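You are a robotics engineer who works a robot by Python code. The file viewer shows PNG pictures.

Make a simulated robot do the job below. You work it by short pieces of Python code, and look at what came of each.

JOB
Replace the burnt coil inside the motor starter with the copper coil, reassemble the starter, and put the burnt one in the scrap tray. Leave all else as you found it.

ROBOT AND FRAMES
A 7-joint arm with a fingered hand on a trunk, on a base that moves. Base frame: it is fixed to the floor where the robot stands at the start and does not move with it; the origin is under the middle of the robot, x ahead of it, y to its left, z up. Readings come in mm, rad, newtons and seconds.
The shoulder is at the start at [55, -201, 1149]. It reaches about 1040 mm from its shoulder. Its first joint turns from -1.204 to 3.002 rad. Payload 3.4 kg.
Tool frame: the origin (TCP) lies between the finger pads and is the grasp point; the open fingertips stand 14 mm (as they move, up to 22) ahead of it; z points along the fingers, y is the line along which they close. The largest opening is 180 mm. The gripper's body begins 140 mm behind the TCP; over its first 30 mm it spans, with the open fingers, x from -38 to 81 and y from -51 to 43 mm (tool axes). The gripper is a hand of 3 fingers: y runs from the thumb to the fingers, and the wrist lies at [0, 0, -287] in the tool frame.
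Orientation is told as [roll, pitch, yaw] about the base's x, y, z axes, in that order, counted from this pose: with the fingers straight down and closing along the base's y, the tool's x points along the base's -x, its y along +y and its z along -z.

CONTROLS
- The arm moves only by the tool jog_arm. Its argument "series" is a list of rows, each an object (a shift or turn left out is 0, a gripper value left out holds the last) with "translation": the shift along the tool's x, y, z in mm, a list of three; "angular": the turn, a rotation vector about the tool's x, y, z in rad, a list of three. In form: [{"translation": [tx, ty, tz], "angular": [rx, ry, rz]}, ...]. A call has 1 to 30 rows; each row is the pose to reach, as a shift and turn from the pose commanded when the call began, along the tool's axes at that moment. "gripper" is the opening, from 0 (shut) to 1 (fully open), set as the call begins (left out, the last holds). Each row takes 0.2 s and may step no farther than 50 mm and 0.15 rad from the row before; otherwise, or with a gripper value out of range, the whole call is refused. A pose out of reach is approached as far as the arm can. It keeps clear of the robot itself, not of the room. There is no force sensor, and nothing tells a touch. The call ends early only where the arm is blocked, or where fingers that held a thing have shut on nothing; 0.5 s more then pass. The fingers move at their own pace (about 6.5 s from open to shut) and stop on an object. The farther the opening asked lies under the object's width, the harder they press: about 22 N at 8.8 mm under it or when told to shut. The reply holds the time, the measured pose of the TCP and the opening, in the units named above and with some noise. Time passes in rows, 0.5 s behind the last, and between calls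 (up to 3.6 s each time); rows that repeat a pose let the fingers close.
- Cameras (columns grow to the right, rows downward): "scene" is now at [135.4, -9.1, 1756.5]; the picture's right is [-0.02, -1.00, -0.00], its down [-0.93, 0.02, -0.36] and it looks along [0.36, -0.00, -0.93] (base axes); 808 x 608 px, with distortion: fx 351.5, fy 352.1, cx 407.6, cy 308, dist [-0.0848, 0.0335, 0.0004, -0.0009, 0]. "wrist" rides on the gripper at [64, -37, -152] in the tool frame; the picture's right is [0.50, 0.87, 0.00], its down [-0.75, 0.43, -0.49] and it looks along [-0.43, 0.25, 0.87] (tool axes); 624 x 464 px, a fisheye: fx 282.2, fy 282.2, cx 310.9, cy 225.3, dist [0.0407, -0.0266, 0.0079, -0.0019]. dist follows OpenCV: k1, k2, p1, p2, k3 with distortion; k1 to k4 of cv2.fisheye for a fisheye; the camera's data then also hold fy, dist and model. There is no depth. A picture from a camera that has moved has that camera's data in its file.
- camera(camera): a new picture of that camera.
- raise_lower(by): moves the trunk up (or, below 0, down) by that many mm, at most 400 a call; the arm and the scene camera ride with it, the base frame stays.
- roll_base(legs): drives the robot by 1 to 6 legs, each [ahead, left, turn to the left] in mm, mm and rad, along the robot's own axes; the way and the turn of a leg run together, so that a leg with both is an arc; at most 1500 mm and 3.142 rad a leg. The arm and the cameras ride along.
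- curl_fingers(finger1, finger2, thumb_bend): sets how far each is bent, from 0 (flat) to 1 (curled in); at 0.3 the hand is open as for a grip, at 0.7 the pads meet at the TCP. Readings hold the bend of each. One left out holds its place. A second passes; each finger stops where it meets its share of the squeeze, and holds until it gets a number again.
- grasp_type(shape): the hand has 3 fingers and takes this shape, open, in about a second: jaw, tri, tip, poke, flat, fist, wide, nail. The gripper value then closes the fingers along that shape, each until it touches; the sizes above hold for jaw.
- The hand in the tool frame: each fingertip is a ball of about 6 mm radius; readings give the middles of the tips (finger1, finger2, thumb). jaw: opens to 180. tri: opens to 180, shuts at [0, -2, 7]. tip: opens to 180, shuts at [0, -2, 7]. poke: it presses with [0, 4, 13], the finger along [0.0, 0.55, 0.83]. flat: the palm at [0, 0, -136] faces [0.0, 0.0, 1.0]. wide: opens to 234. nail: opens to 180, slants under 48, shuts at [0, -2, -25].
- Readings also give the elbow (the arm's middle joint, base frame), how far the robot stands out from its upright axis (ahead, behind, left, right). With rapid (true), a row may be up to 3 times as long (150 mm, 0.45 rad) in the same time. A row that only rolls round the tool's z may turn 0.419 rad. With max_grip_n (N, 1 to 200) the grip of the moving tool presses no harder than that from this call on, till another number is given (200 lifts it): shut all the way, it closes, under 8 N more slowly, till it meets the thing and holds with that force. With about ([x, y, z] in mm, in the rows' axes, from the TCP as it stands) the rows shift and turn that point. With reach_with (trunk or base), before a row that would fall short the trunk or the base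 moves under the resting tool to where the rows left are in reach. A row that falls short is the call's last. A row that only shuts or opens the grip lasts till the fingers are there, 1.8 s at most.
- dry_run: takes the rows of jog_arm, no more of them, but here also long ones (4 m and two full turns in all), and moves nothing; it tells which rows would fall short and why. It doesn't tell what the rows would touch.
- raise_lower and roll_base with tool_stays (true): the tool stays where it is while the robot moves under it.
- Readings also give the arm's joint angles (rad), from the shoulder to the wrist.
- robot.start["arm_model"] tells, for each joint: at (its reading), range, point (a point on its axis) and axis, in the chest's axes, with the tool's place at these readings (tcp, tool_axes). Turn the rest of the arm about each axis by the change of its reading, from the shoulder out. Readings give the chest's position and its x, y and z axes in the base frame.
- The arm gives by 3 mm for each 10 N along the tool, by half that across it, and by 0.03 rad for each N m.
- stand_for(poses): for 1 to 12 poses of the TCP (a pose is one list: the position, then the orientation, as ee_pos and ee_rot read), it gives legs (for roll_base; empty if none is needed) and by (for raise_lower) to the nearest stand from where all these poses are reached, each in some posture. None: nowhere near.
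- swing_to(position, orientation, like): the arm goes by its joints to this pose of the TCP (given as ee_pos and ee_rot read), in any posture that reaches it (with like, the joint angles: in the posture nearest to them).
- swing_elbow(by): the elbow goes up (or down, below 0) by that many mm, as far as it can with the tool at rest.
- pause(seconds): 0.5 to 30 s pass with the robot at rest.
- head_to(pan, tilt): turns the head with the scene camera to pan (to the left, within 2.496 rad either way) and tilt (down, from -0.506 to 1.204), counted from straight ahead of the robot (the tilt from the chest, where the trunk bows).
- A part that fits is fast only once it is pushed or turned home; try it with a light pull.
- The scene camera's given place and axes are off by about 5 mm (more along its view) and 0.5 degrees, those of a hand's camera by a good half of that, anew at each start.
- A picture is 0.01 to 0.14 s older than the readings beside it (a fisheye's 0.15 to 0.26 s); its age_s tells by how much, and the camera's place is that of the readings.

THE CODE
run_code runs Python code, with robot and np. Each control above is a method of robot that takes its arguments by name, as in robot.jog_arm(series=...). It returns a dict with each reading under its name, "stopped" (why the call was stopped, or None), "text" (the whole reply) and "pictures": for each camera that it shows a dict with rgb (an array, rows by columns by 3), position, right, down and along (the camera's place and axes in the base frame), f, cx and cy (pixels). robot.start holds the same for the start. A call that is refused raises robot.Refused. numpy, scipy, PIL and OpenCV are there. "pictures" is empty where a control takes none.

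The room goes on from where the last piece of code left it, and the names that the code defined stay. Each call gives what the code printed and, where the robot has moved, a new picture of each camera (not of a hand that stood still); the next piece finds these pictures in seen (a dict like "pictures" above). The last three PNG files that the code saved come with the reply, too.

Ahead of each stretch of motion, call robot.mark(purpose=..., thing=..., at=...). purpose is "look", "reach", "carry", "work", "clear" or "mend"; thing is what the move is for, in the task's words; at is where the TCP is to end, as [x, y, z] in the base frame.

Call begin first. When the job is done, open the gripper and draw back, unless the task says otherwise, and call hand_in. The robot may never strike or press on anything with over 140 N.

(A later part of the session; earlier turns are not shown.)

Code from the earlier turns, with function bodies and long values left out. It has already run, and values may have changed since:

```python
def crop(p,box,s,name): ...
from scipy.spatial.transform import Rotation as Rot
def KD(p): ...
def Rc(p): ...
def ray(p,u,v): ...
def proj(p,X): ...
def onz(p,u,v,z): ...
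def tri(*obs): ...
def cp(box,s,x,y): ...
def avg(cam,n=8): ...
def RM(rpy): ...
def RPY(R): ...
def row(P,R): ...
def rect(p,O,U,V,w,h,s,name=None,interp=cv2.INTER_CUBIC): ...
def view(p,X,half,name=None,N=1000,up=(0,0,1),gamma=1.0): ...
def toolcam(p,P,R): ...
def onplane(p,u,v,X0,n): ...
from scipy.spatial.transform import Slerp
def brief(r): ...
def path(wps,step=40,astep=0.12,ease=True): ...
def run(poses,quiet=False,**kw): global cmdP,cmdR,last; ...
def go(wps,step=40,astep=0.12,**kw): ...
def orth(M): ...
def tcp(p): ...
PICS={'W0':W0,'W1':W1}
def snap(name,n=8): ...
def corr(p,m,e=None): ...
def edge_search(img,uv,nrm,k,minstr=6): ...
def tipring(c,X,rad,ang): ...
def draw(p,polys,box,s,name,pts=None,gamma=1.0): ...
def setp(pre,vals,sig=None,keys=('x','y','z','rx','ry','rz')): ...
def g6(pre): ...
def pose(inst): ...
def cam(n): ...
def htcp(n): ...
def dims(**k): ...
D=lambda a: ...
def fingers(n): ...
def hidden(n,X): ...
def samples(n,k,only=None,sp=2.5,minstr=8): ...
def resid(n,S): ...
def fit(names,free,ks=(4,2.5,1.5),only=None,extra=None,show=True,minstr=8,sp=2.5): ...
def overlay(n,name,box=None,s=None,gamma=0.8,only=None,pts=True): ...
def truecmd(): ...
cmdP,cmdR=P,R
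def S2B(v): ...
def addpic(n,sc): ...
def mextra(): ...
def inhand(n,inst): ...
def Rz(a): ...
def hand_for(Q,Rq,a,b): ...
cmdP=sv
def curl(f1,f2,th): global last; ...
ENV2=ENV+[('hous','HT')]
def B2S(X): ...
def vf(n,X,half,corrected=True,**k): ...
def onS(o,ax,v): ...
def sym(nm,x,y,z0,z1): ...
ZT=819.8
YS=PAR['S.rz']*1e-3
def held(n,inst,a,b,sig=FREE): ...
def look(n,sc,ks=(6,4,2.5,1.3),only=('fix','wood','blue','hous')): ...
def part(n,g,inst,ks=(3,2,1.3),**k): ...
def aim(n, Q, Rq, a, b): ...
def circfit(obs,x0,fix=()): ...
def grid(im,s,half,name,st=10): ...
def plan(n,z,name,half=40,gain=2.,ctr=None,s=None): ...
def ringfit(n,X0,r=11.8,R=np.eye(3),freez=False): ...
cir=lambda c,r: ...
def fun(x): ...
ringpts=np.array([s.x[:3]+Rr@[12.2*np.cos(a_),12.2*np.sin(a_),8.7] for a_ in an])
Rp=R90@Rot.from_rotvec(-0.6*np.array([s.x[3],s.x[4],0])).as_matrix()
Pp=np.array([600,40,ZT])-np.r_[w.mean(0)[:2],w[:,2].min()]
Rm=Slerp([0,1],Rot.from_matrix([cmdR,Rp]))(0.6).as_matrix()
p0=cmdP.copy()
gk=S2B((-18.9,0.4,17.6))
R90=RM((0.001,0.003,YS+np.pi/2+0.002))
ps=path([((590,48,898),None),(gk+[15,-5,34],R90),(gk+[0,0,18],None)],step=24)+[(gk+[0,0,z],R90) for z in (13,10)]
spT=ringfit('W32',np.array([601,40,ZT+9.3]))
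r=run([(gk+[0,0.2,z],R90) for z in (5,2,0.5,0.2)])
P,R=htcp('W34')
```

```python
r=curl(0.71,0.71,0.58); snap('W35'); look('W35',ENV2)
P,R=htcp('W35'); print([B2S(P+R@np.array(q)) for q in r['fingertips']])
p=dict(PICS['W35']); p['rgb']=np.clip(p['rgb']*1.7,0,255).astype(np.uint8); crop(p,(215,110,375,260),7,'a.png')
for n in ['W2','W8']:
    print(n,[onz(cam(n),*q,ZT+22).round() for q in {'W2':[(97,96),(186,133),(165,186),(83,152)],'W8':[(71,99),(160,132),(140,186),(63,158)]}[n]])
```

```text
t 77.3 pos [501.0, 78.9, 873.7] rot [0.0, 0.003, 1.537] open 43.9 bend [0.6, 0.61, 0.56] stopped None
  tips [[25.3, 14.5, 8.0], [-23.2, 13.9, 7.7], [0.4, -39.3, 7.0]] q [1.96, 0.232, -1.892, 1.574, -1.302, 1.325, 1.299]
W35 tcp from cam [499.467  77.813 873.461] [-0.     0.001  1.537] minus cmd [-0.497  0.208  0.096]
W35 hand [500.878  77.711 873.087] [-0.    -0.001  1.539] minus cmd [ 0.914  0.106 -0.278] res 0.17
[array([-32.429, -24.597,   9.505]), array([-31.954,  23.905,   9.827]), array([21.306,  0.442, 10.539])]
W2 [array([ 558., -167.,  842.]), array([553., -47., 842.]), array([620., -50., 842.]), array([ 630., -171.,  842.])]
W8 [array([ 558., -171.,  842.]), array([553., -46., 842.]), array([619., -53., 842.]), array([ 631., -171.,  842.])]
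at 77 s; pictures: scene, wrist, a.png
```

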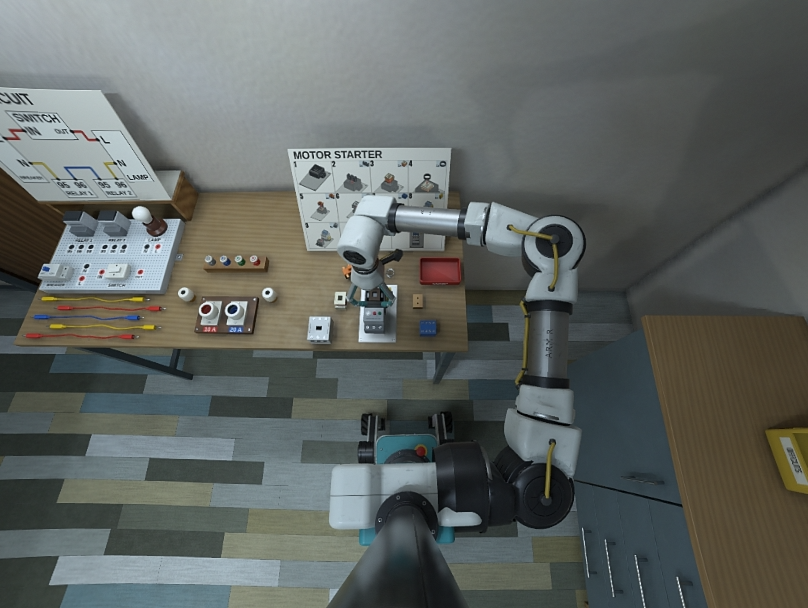

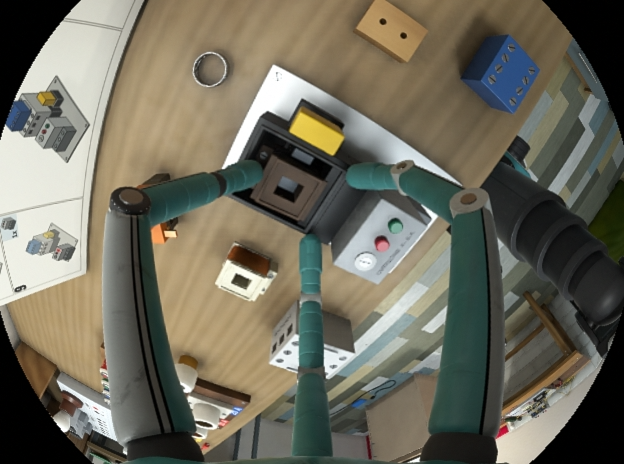

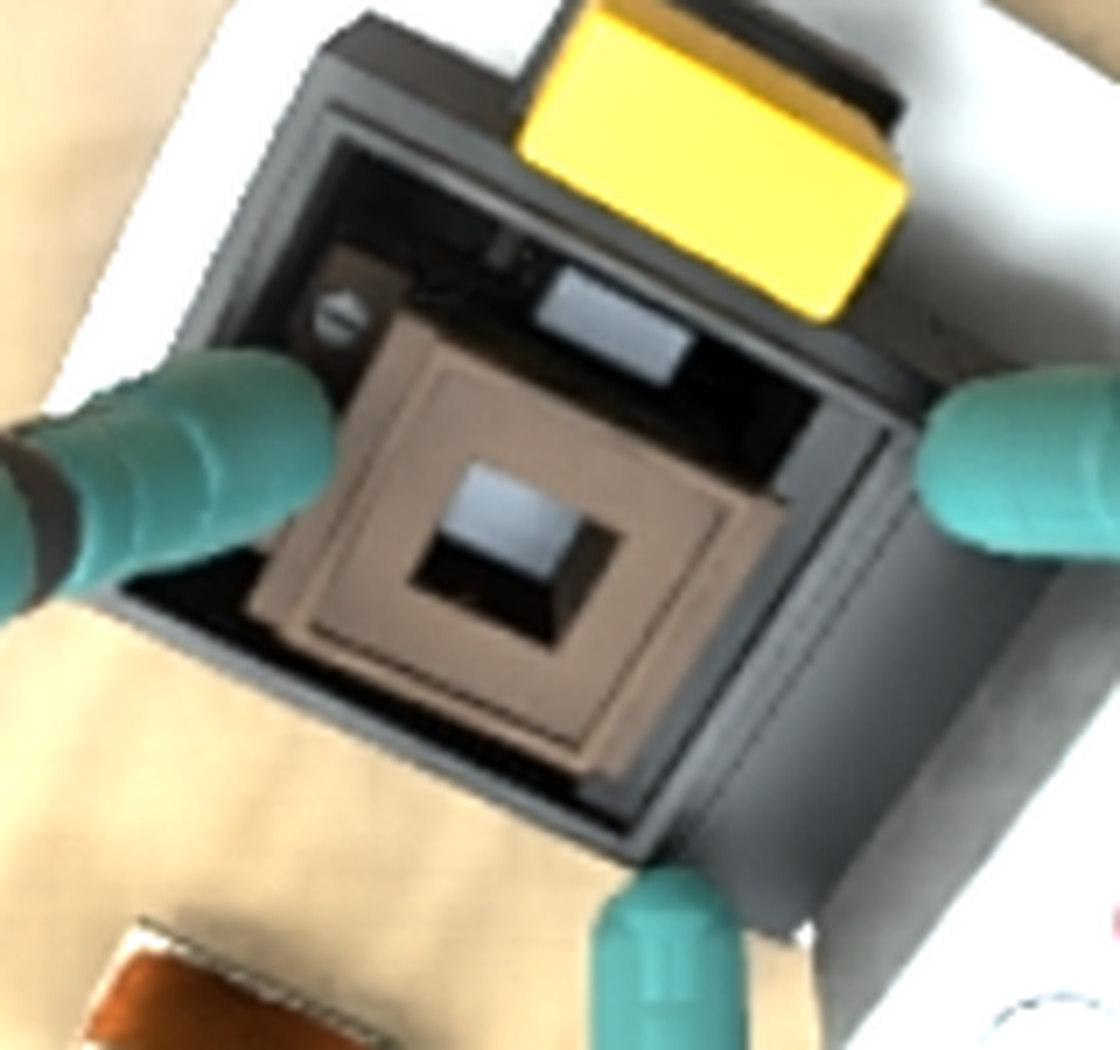

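```python
p=cmdP+[0,0,1.0]
r=run([(p,cmdR)]*3); snap('W36'); look('W36',ENV2)
P,R=htcp('W36'); print([B2S(P+R@np.array(q)) for q in r['fingertips']])
def bright(n,g,box,s,name):
    crop(np.clip(PICS[n]['rgb']*float(g),0,255).astype(np.uint8),box,s,name)
bright('W36',1.7,(215,110,375,260),7,'a.png')
```

```text
t 78.0 pos [499.0, 78.0, 874.7] rot [0.0, 0.001, 1.541] open 42.7 bend [0.61, 0.61, 0.56] stopped None
  tips [[23.3, 13.2, 9.8], [-22.3, 12.0, 8.9], [0.3, -39.3, 7.9]] q [1.96, 0.234, -1.892, 1.576, -1.3, 1.325, 1.297]
  cmd [499.964  77.605 874.365] [0.001 0.003 1.539] err [-0.964  0.395  0.335]
W36 tcp from cam [498.805  77.409 873.962] [ 0.001 -0.     1.538] minus cmd [-1.159 -0.196 -0.403]
W36 hand [500.101  77.416 873.596] [ 0.001 -0.001  1.54 ] minus cmd [ 0.137 -0.189 -0.769] res 0.16
[array([-31.901, -22.916,   8.221]), array([-30.841,  22.687,   9.164]), array([20.53 ,  0.245, 10.094])]
at 78 s; pictures: scene, wrist, a.png
```

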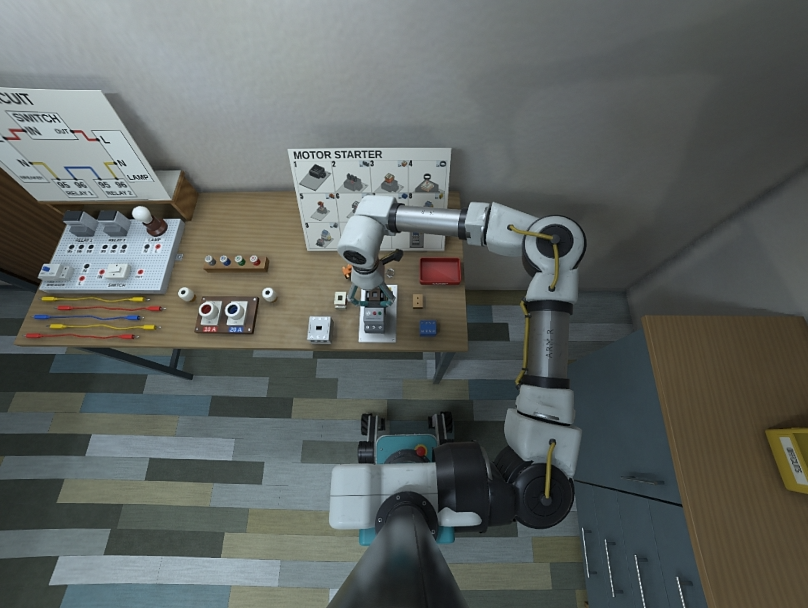

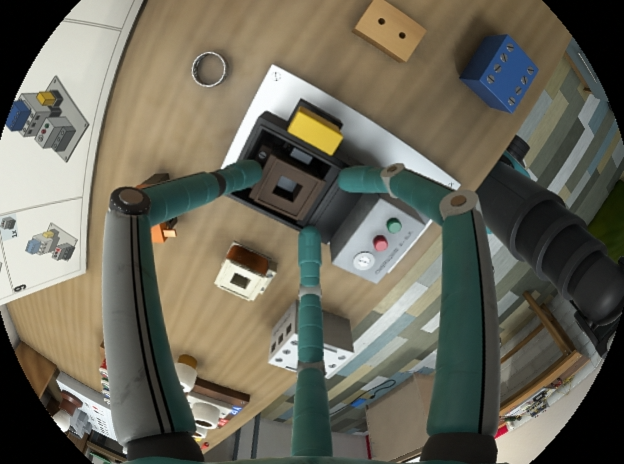

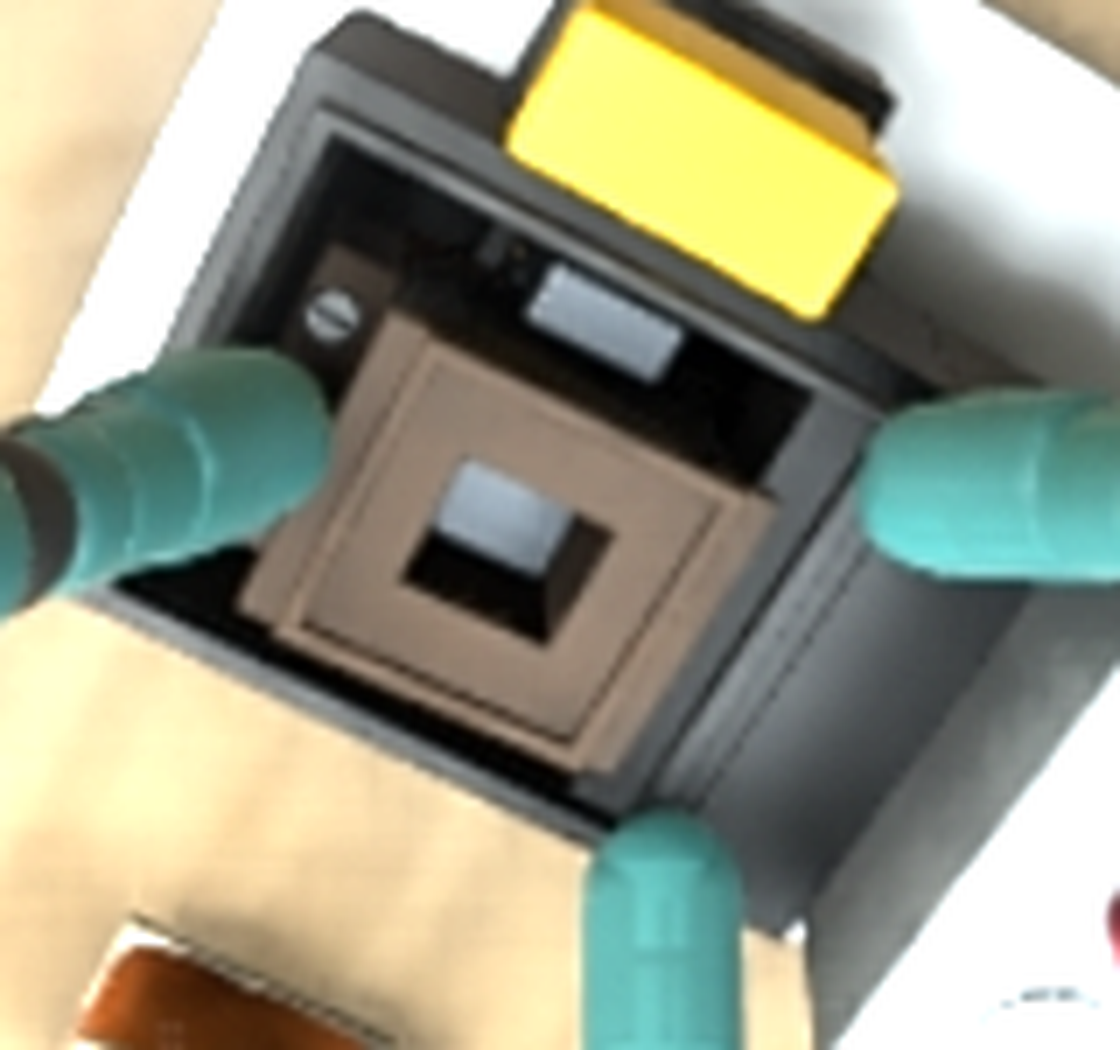

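```python
robot.mark(purpose='mend',thing='burnt coil, fingers lifted over the rim of the base',at=(cmdP+[0,0,4]).round().tolist())
r=curl(0.65,0.65,0.52)
p=cmdP.copy()
r=run([(p+[0,0,z],cmdR) for z in (3,5,5.1)]); snap('W37'); look('W37',ENV2)
P,R=htcp('W37'); print([B2S(P+R@np.array(q)) for q in r['fingertips']])
bright('W37',1.7,(215,110,375,260),7,'a.png')
```

```text
t 78.9 pos [498.9, 76.5, 874.2] rot [0.001, 0.003, 1.537] open 52.8 bend [0.61, 0.62, 0.51] stopped None
  tips [[23.3, 13.2, 9.8], [-21.0, 12.9, 8.7], [0.2, -51.0, 8.8]] q [1.96, 0.234, -1.892, 1.574, -1.299, 1.326, 1.297]
t 80.0 pos [500.7, 77.0, 879.2] rot [0.0, 0.003, 1.537] open 43.9 bend [0.65, 0.65, 0.52] stopped None
  tips [[16.1, 9.1, 6.6], [-15.0, 9.4, 6.5], [0.3, -46.5, 8.2]] q [1.967, 0.236, -1.887, 1.573, -1.295, 1.333, 1.293]
  cmd [499.964  77.605 879.465] [0.001 0.003 1.539] err [ 0.736 -0.605 -0.265]
W37 tcp from cam [500.654  78.04  878.97 ] [0.    0.002 1.539] minus cmd [ 0.69   0.435 -0.495]
W37 hand [500.808  77.003 878.015] [0.   0.   1.54] minus cmd [ 0.844 -0.602 -1.45 ] res 0.16
[array([-27.097, -16.102,  15.856]), array([-27.488,  14.997,  15.948]), array([28.456, -0.139, 14.242])]
at 80 s; pictures: scene, wrist, a.png
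```

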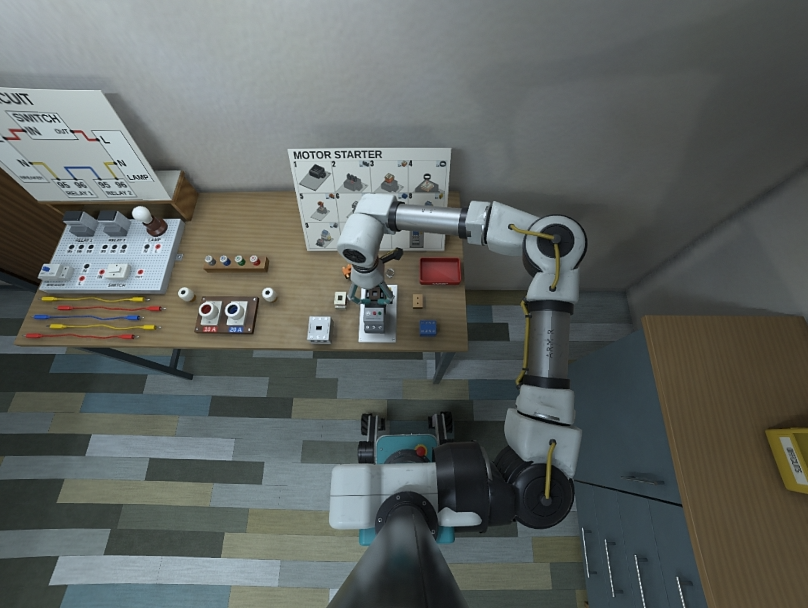

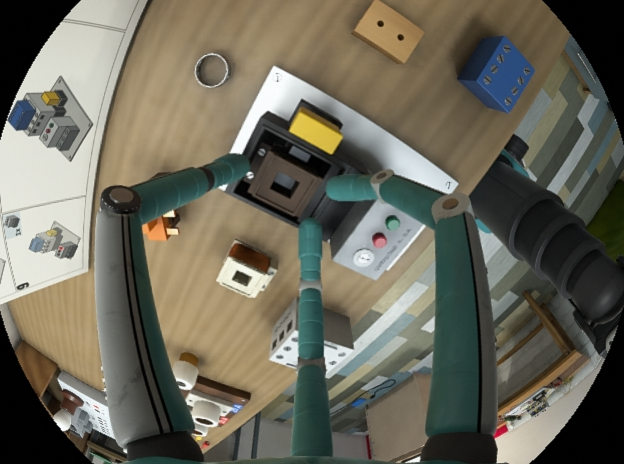

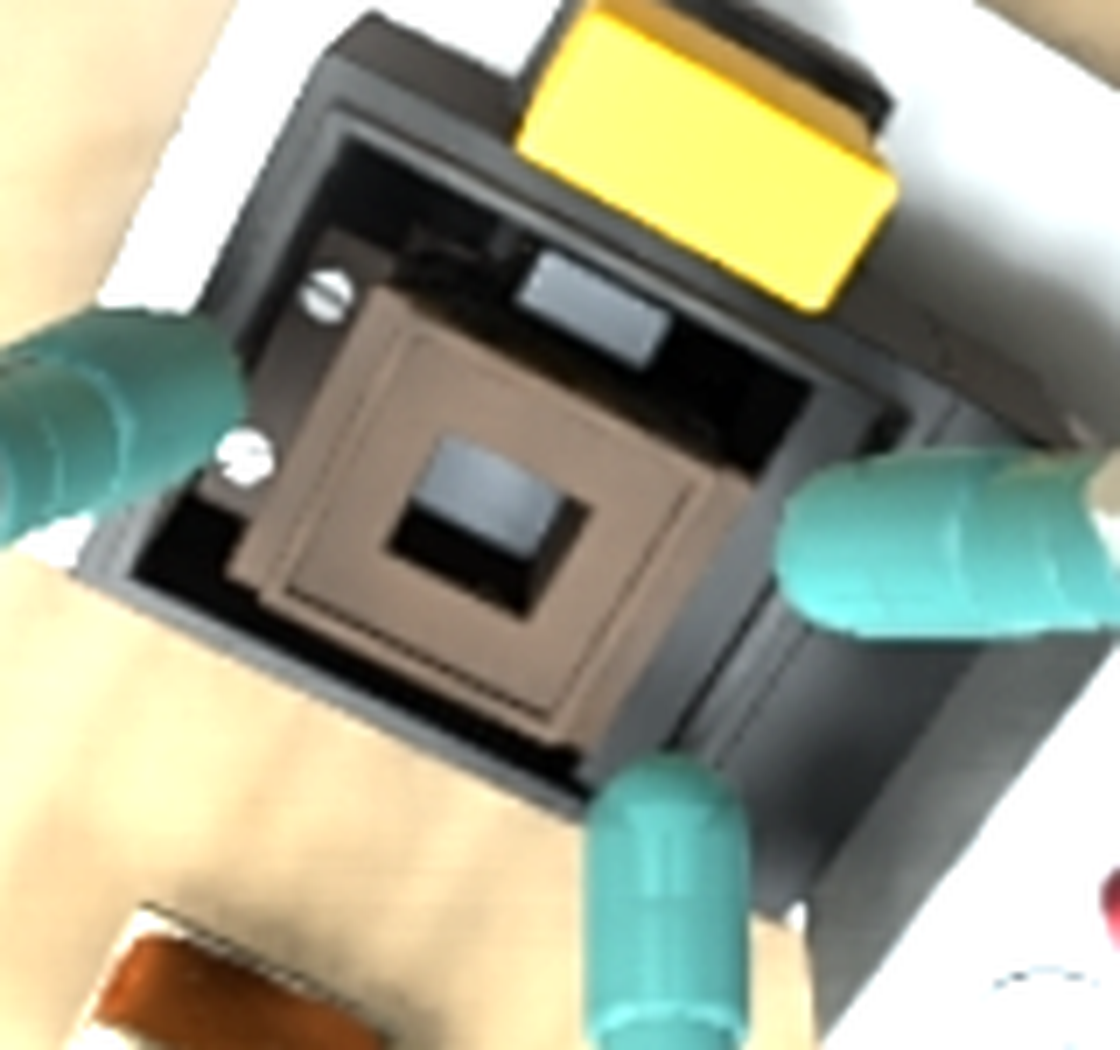

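```python
p=cmdP+[-0.3,0.4,-4.9]
robot.mark(purpose='reach',thing='burnt coil',at=p.round().tolist())
r=run([(p+[0,0,1.5],cmdR),(p,cmdR)])
r=curl(0.70,0.70,0.565); snap('W38'); look('W38',ENV2)
P,R=htcp('W38'); print([B2S(P+R@np.array(q)) for q in r['fingertips']])
bright('W38',1.7,(215,110,375,260),7,'a.png')
```

```text
t 80.8 pos [500.5, 78.4, 876.1] rot [0.0, 0.003, 1.537] open 43.6 bend [0.65, 0.65, 0.52] stopped None
  tips [[16.1, 9.1, 6.6], [-15.0, 9.4, 6.5], [0.3, -46.5, 8.2]] q [1.96, 0.23, -1.89, 1.571, -1.3, 1.328, 1.297]
  cmd [499.664  78.005 874.565] [0.001 0.003 1.539] err [0.836 0.395 1.535]
t 82.2 pos [500.8, 78.0, 877.6] rot [-0.003, 0.002, 1.536] open 26.1 bend [0.69, 0.67, 0.57] stopped None
  tips [[8.4, 4.3, 7.7], [-10.5, 6.6, 8.5], [-0.3, -36.2, 7.7]] q [1.963, 0.23, -1.888, 1.571, -1.3, 1.328, 1.297]
W38 tcp from cam [500.219  78.804 875.931] [-0.003  0.002  1.538] minus cmd [0.555 0.799 1.367]
W38 hand [500.211  78.189 876.553] [-0.003  0.     1.539] minus cmd [0.546 0.184 1.988] res 0.15
[array([-22.935,  -7.221,  13.277]), array([-25.282,  11.673,  12.465]), array([17.542,  1.583, 13.397])]
at 82 s; pictures: scene, wrist, a.png
```

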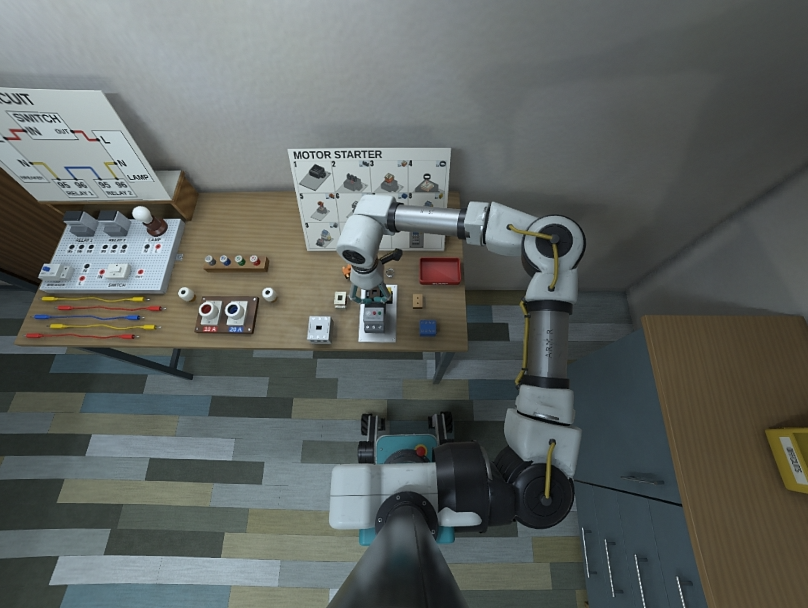

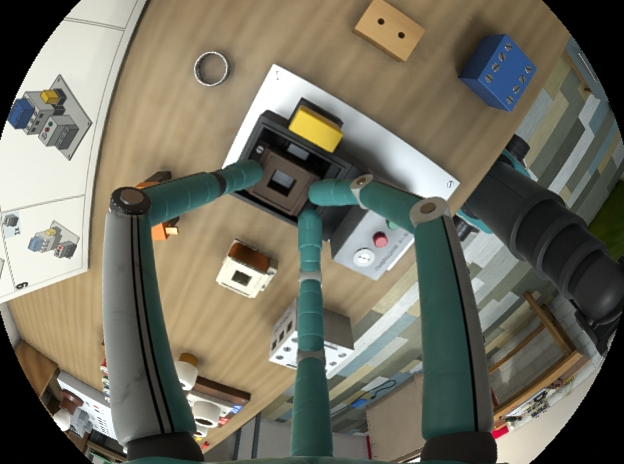

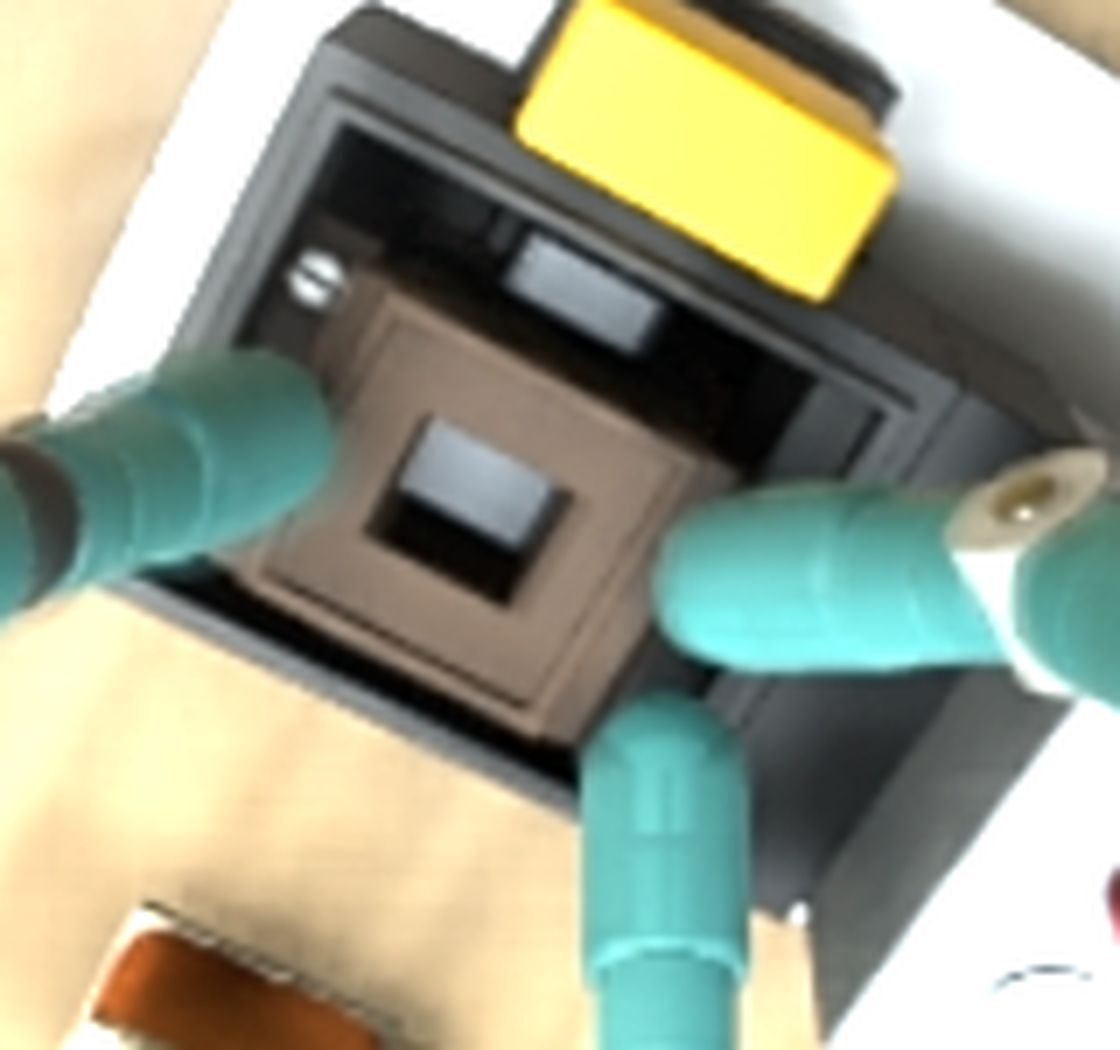

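```python
robot.mark(purpose='mend',thing='burnt coil, gripped anew lower',at=[500,78,873])
r=curl(0.66,0.66,0.52)
p=np.array([cmdP[0],cmdP[1]-0.2,872.3])
r=run([(p+[0,0,0.6],cmdR),(p,cmdR)]); snap('W39'); look('W39',ENV2)
P,R=htcp('W39'); print([B2S(P+R@np.array(q)) for q in r['fingertips']])
bright('W39',1.7,(215,110,375,260),7,'a.png')
```

```text
t 84.0 pos [499.8, 79.4, 874.6] rot [0.001, 0.003, 1.538] open 41.0 bend [0.68, 0.66, 0.52] stopped None
  tips [[7.4, 6.9, 5.8], [-13.4, 8.0, 6.6], [-0.2, -47.7, 8.2]] q [1.96, 0.23, -1.89, 1.571, -1.3, 1.326, 1.297]
t 85.1 pos [499.6, 79.8, 874.5] rot [0.002, -0.001, 1.537] open 42.5 bend [0.66, 0.66, 0.52] stopped None
  tips [[13.6, 8.3, 6.8], [-13.1, 7.5, 8.0], [-0.1, -46.6, 8.1]] q [1.958, 0.232, -1.89, 1.571, -1.3, 1.325, 1.295]
  cmd [499.664  77.805 872.3  ] [0.001 0.003 1.539] err [-0.064  1.995  2.2  ]
W39 tcp from cam [499.556  79.273 873.598] [ 0.    -0.001  1.539] minus cmd [-0.108  1.468  1.298]
W39 hand [500.54   78.566 873.698] [ 0.    -0.003  1.539] minus cmd [0.876 0.761 1.398] res 0.16
[array([-26.628, -12.026,  11.3  ]), array([-25.901,  14.68 ,  10.168]), array([28.234,  1.829, 10.027])]
at 85 s; pictures: scene, wrist, a.png
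```

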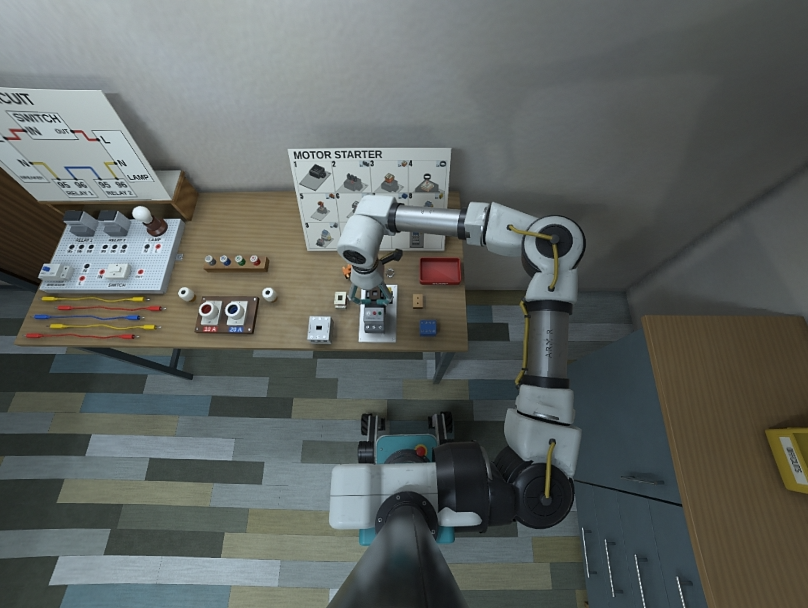

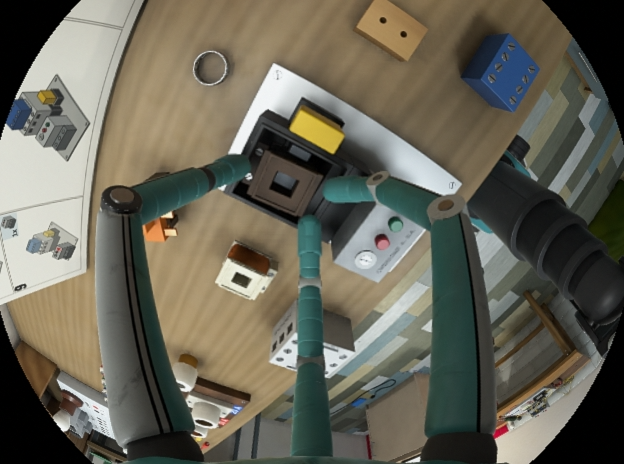

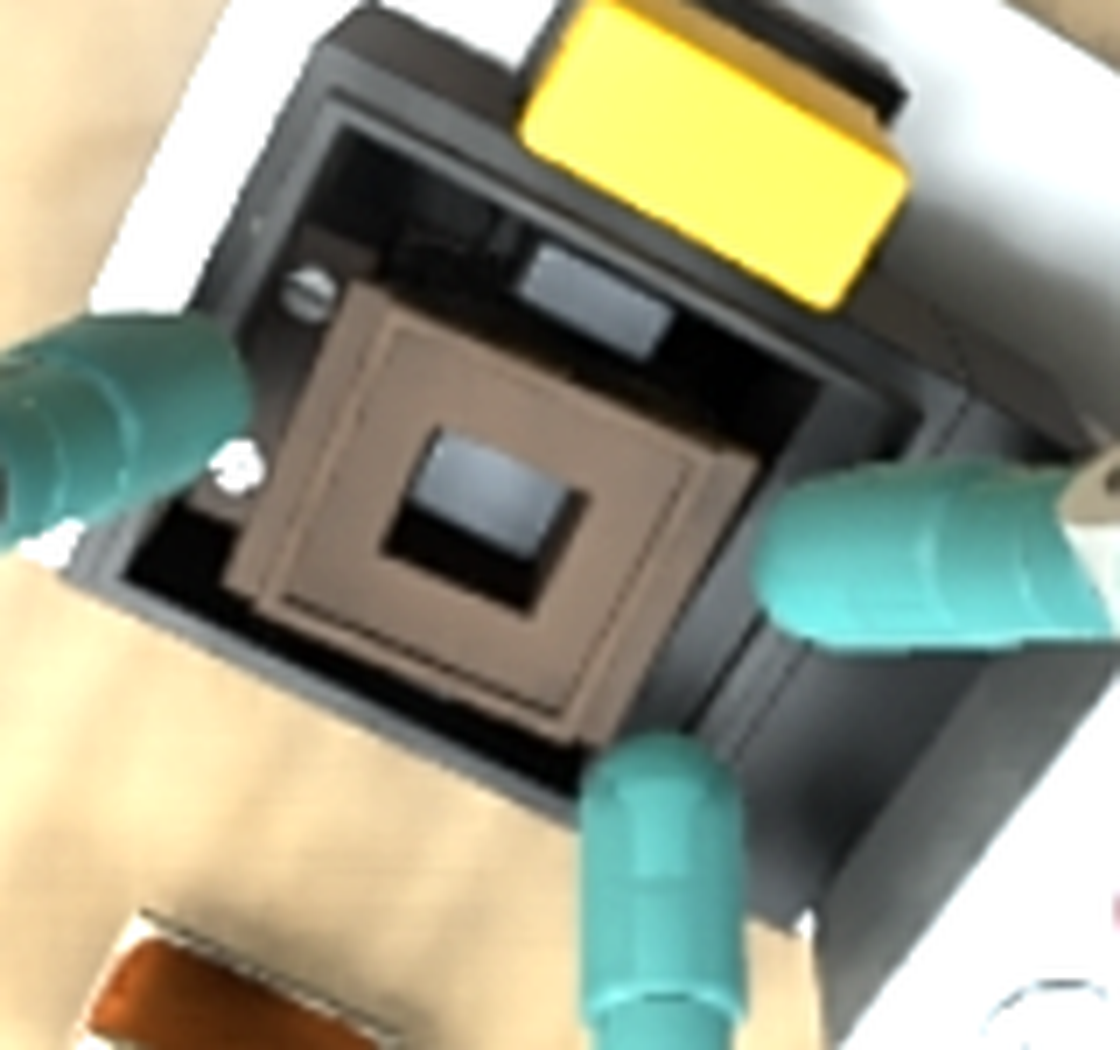

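```python
r=curl(0.70,0.70,0.56); snap('W40'); look('W40',ENV2)
P,R=htcp('W40'); print([B2S(P+R@np.array(q)) for q in r['fingertips']])
bright('W40',1.7,(215,110,375,260),7,'a.png')
```

```text
t 86.6 pos [499.6, 78.2, 875.7] rot [0.002, 0.001, 1.537] open 32.8 bend [0.67, 0.67, 0.55] stopped None
  tips [[11.6, 7.3, 8.5], [-10.9, 7.0, 9.8], [-0.2, -38.6, 7.3]] q [1.96, 0.232, -1.888, 1.569, -1.299, 1.328, 1.295]
W40 tcp from cam [499.026  77.806 875.313] [0.001 0.    1.539] minus cmd [-0.638  0.001  3.013]
W40 hand [500.278  77.98  875.004] [ 0.001 -0.001  1.539] minus cmd [0.614 0.175 2.704] res 0.16
[array([-25.882, -10.622,  10.929]), array([-25.637,  11.881,   9.657]), array([19.99 ,  1.29 , 12.121])]
at 87 s; pictures: scene, wrist, a.png
```

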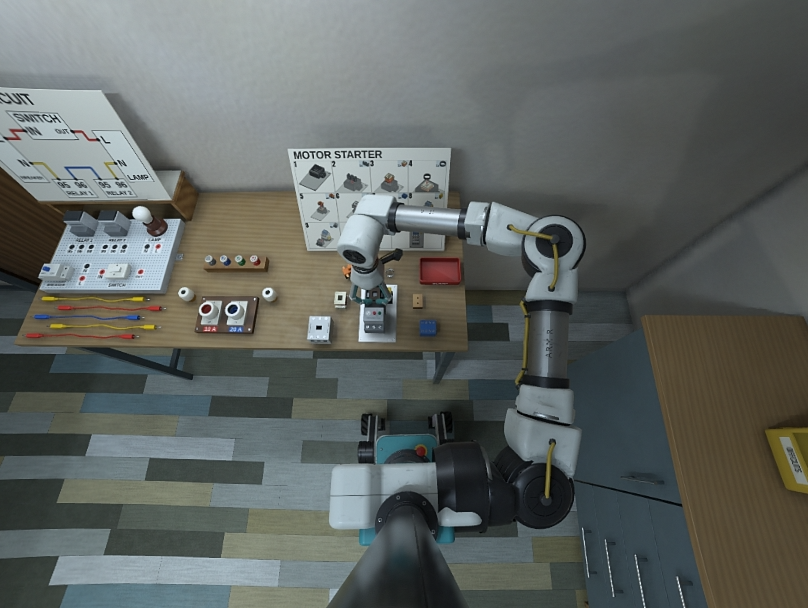

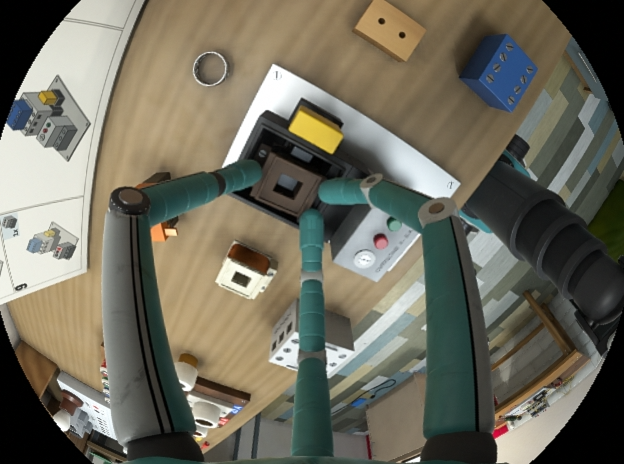

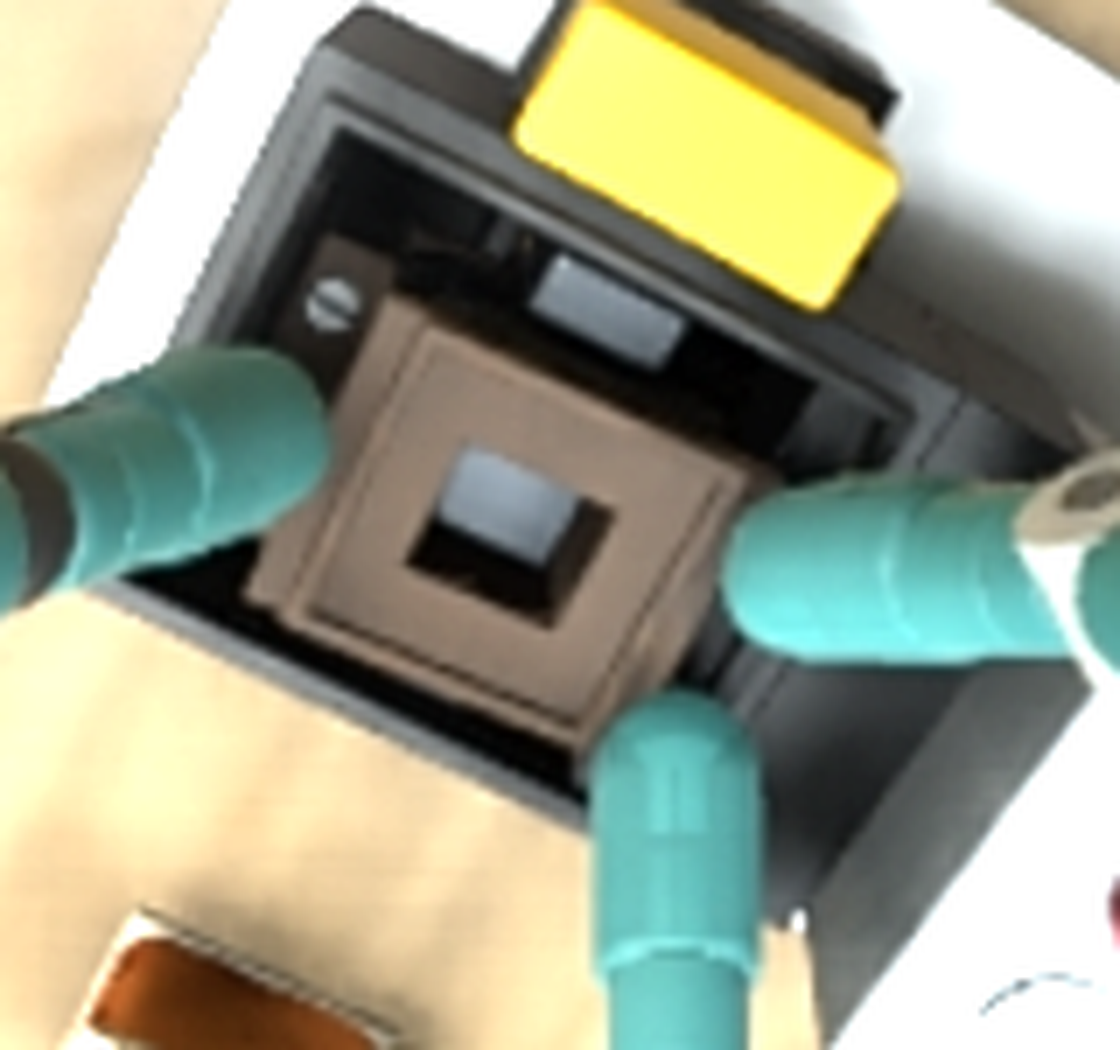

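```python
p0=cmdP.copy()
robot.mark(purpose='work',thing='burnt coil, lifted out of the motor starter',at=(p0+[1.5,0,30]).round().tolist())
r=run([(p0+[x,-0.3,z],cmdR) for x,z in ((0.3,2),(0.8,4),(1.2,6),(1.4,9),(1.4,13),(1.4,18),(1.4,24),(1.4,30))]); snap('W41'); look('W41',ENV2)
bright('W41',1.7,(215,110,375,260),7,'a.png')
```

```text
t 88.7 pos [500.8, 77.0, 902.3] rot [0.0, 0.003, 1.54] open 31.3 bend [0.67, 0.68, 0.56] stopped None
  tips [[11.0, 7.4, 10.3], [-9.0, 4.8, 9.2], [-0.4, -37.5, 7.6]] q [1.993, 0.239, -1.862, 1.566, -1.271, 1.367, 1.283]
  cmd [501.064  77.505 902.3  ] [0.001 0.003 1.539] err [-0.264 -0.505  0.   ]
W41 tcp from cam [501.339  78.494 902.696] [0.    0.002 1.539] minus cmd [0.275 0.989 0.396]
W41 hand [501.653  77.491 900.691] [-0.001 -0.     1.54 ] minus cmd [ 0.589 -0.014 -1.609] res 0.16
at 89 s; pictures: scene, wrist, a.png
```

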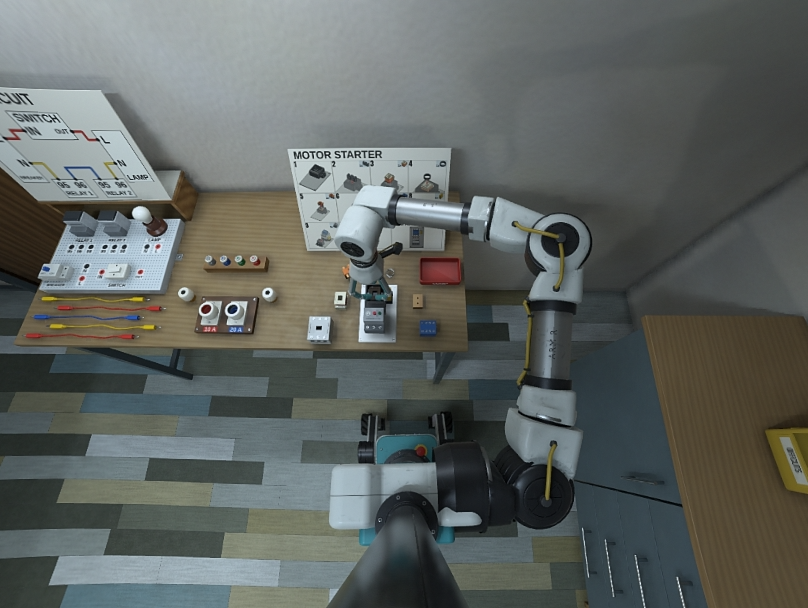

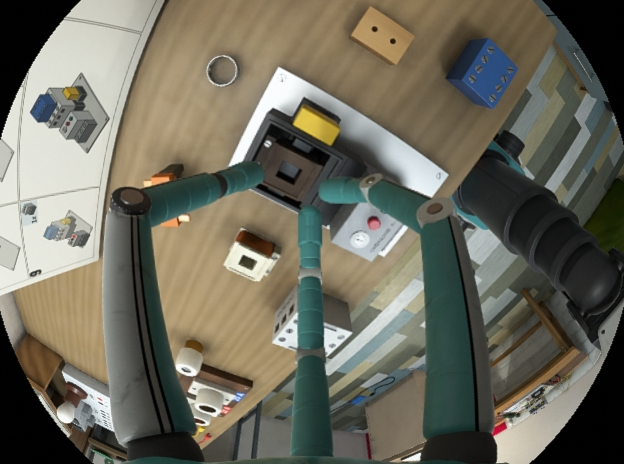

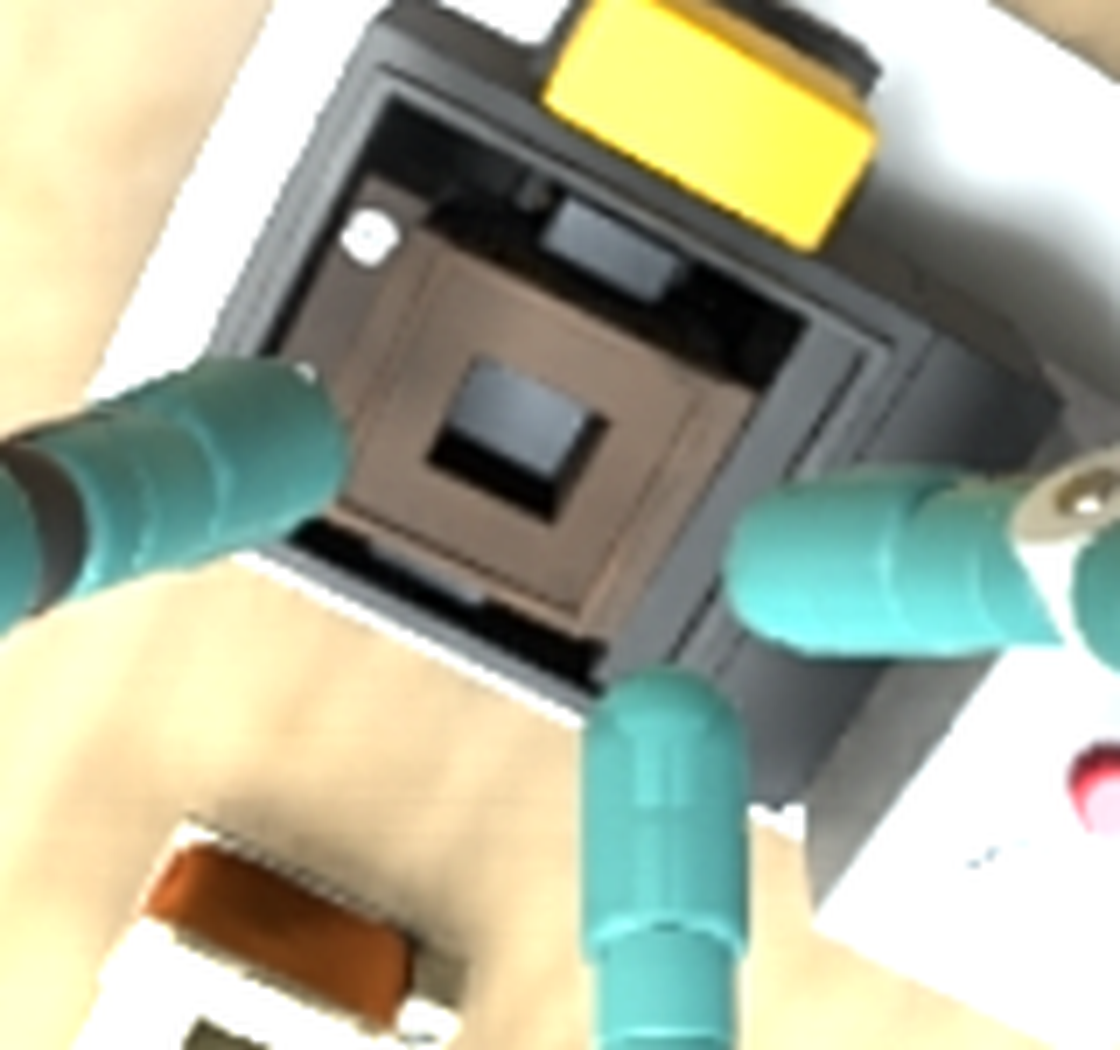

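```python
robot.mark(purpose='mend',thing='burnt coil, gripped anew after it slipped',at=[500,78,873])
r=curl(0.67,0.67,0.525)
p=np.array([499.2,77.4,878.5])
r=run([(p+[0.5,0,z],cmdR) for z in (13,5,1.5,0)]); snap('W42'); look('W42',ENV2)
P,R=htcp('W42'); print([B2S(P+R@np.array(q)) for q in r['fingertips']])
plan('W42',9.7,'a.png',gain=2.)
```

```text
t 89.6 pos [500.9, 77.0, 902.4] rot [0.0, 0.0, 1.536] open 39.7 bend [0.67, 0.67, 0.52] stopped None
  tips [[12.1, 7.1, 7.5], [-10.6, 6.7, 8.0], [0.1, -47.0, 7.5]] q [1.993, 0.239, -1.862, 1.566, -1.271, 1.367, 1.285]
t 90.9 pos [499.7, 78.3, 878.6] rot [0.0, 0.0, 1.536] open 39.7 bend [0.67, 0.67, 0.52] stopped None
  tips [[12.1, 7.1, 7.5], [-10.6, 6.7, 8.0], [0.1, -47.0, 7.5]] q [1.96, 0.234, -1.881, 1.574, -1.302, 1.335, 1.299]
  cmd [499.7  77.4 878.5] [0.001 0.003 1.539] err [0.  0.9 0.1]
W42 tcp from cam [499.424  79.075 877.283] [0.    0.003 1.538] minus cmd [-0.276  1.675 -1.217]
W42 hand [500.616  77.406 877.638] [0.    0.001 1.54 ] minus cmd [ 0.916  0.006 -0.862] res 0.15
[array([-25.316, -11.701,  14.583]), array([-24.981,  11.   ,  14.069]), array([28.749,  0.455, 14.558])]
at 91 s; pictures: scene, wrist, a.png
```

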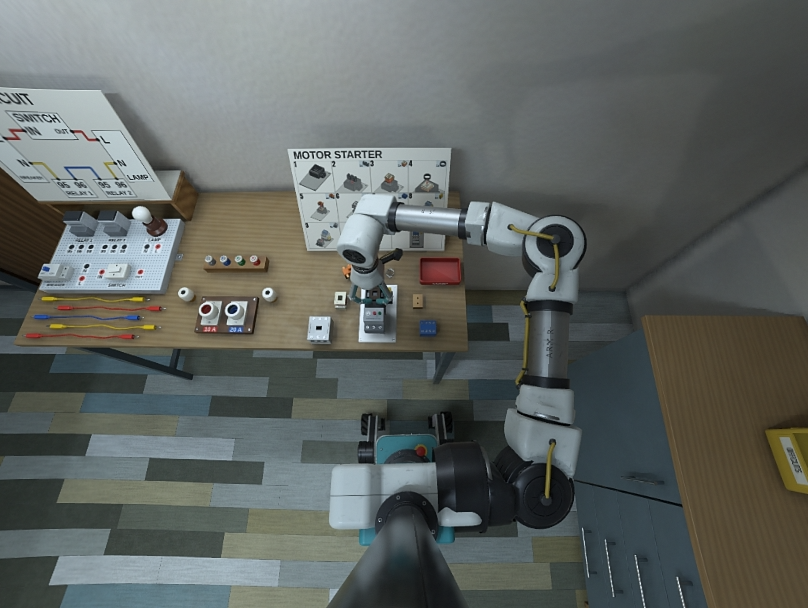

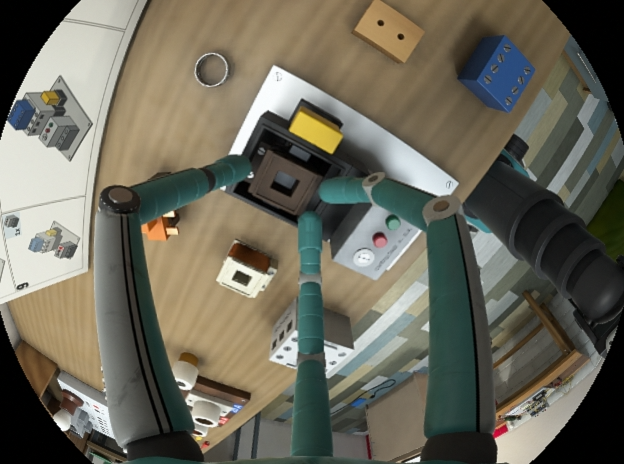

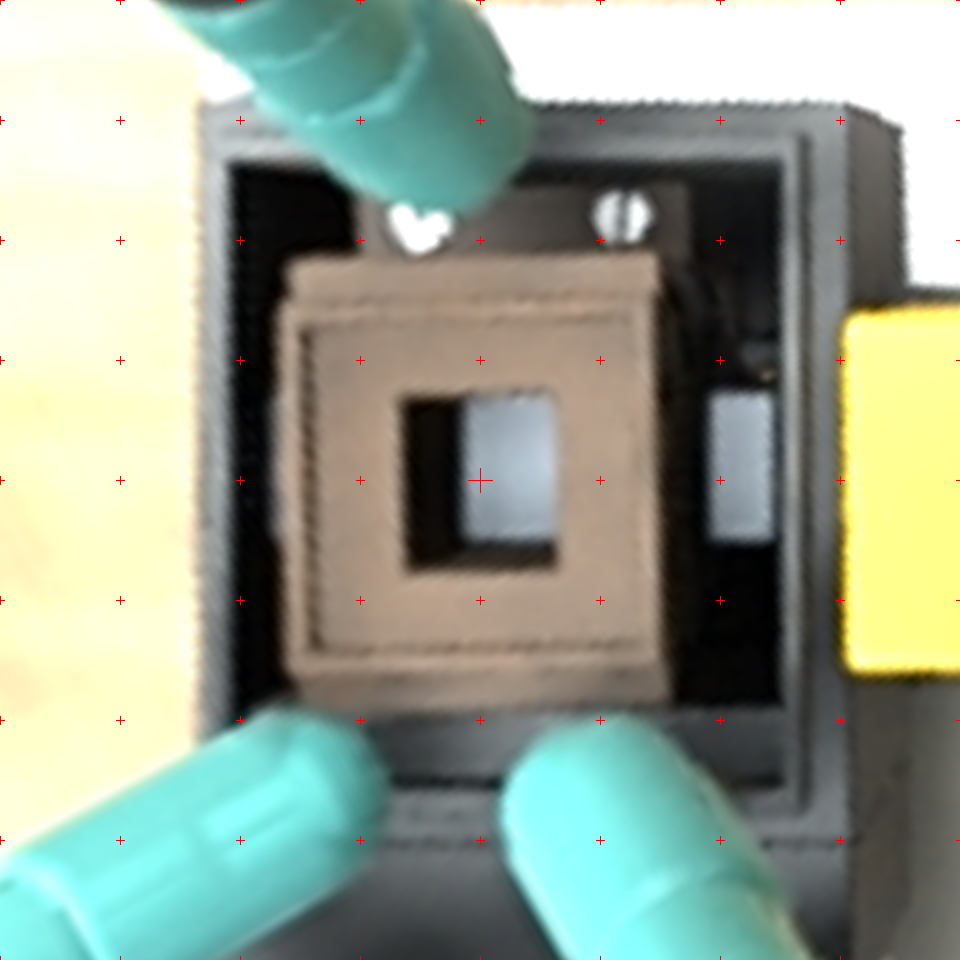

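```python
p=cmdP.copy()
r=run([(p+[-0.3,0.1,-2.8],cmdR),(p+[0.2,0.2,-4.3],cmdR),(p+[1.5,0.2,-4.4],cmdR),(p+[1.6,0.2,-4.4],cmdR)]); snap('W43'); look('W43',ENV2)
P,R=htcp('W43'); T=[B2S(P+R@np.array(q)) for q in r['fingertips']]; print(T)
plan('W43',9.7,'a.png',gain=2.)
if max(t[2] for t in T)<11.0:
    r=curl(None,None,0.62); snap('W44'); look('W44',ENV2)
    P,R=htcp('W44'); print([B2S(P+R@np.array(q)) for q in r['fingertips']])
    plan('W44',9.7,'b.png',gain=2.)
```

```text
t 92.3 pos [501.3, 76.5, 874.1] rot [0.001, 0.0, 1.536] open 38.7 bend [0.67, 0.67, 0.52] stopped None
  tips [[11.4, 5.8, 7.2], [-11.2, 7.6, 6.5], [0.1, -47.0, 7.5]] q [1.953, 0.234, -1.885, 1.567, -1.307, 1.332, 1.293]
  cmd [501.3  77.6 874.1] [0.001 0.003 1.539] err [ 0.  -1.1  0. ]
W43 tcp from cam [500.296  78.349 873.521] [0.    0.003 1.538] minus cmd [-1.004  0.749 -0.579]
W43 hand [501.768  77.242 872.425] [0.001 0.001 1.54 ] minus cmd [ 0.468 -0.358 -1.675] res 0.17
[array([-22.864, -11.128,   9.679]), array([-24.728,  11.468,  10.35 ]), array([29.904,  0.323,  9.331])]
t 93.8 pos [501.4, 76.5, 874.6] rot [0.0, 0.0, 1.536] open 33.8 bend [0.67, 0.67, 0.55] stopped None
  tips [[10.6, 7.5, 8.0], [-13.0, 7.4, 7.8], [-0.5, -40.7, 7.7]] q [1.955, 0.234, -1.885, 1.569, -1.307, 1.332, 1.295]
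W44 tcp from cam [499.905  78.042 874.294] [-0.001  0.003  1.538] minus cmd [-1.395  0.442  0.194]
W44 hand [502.228  77.409 872.813] [-0.001  0.001  1.54 ] minus cmd [ 0.928 -0.191 -1.287] res 0.15
[array([-24.103, -10.145,   9.249]), array([-24.071,  13.456,   9.439]), array([24.065,  1.094,  9.571])]
at 94 s; pictures: scene, wrist, a.png, b.png
```

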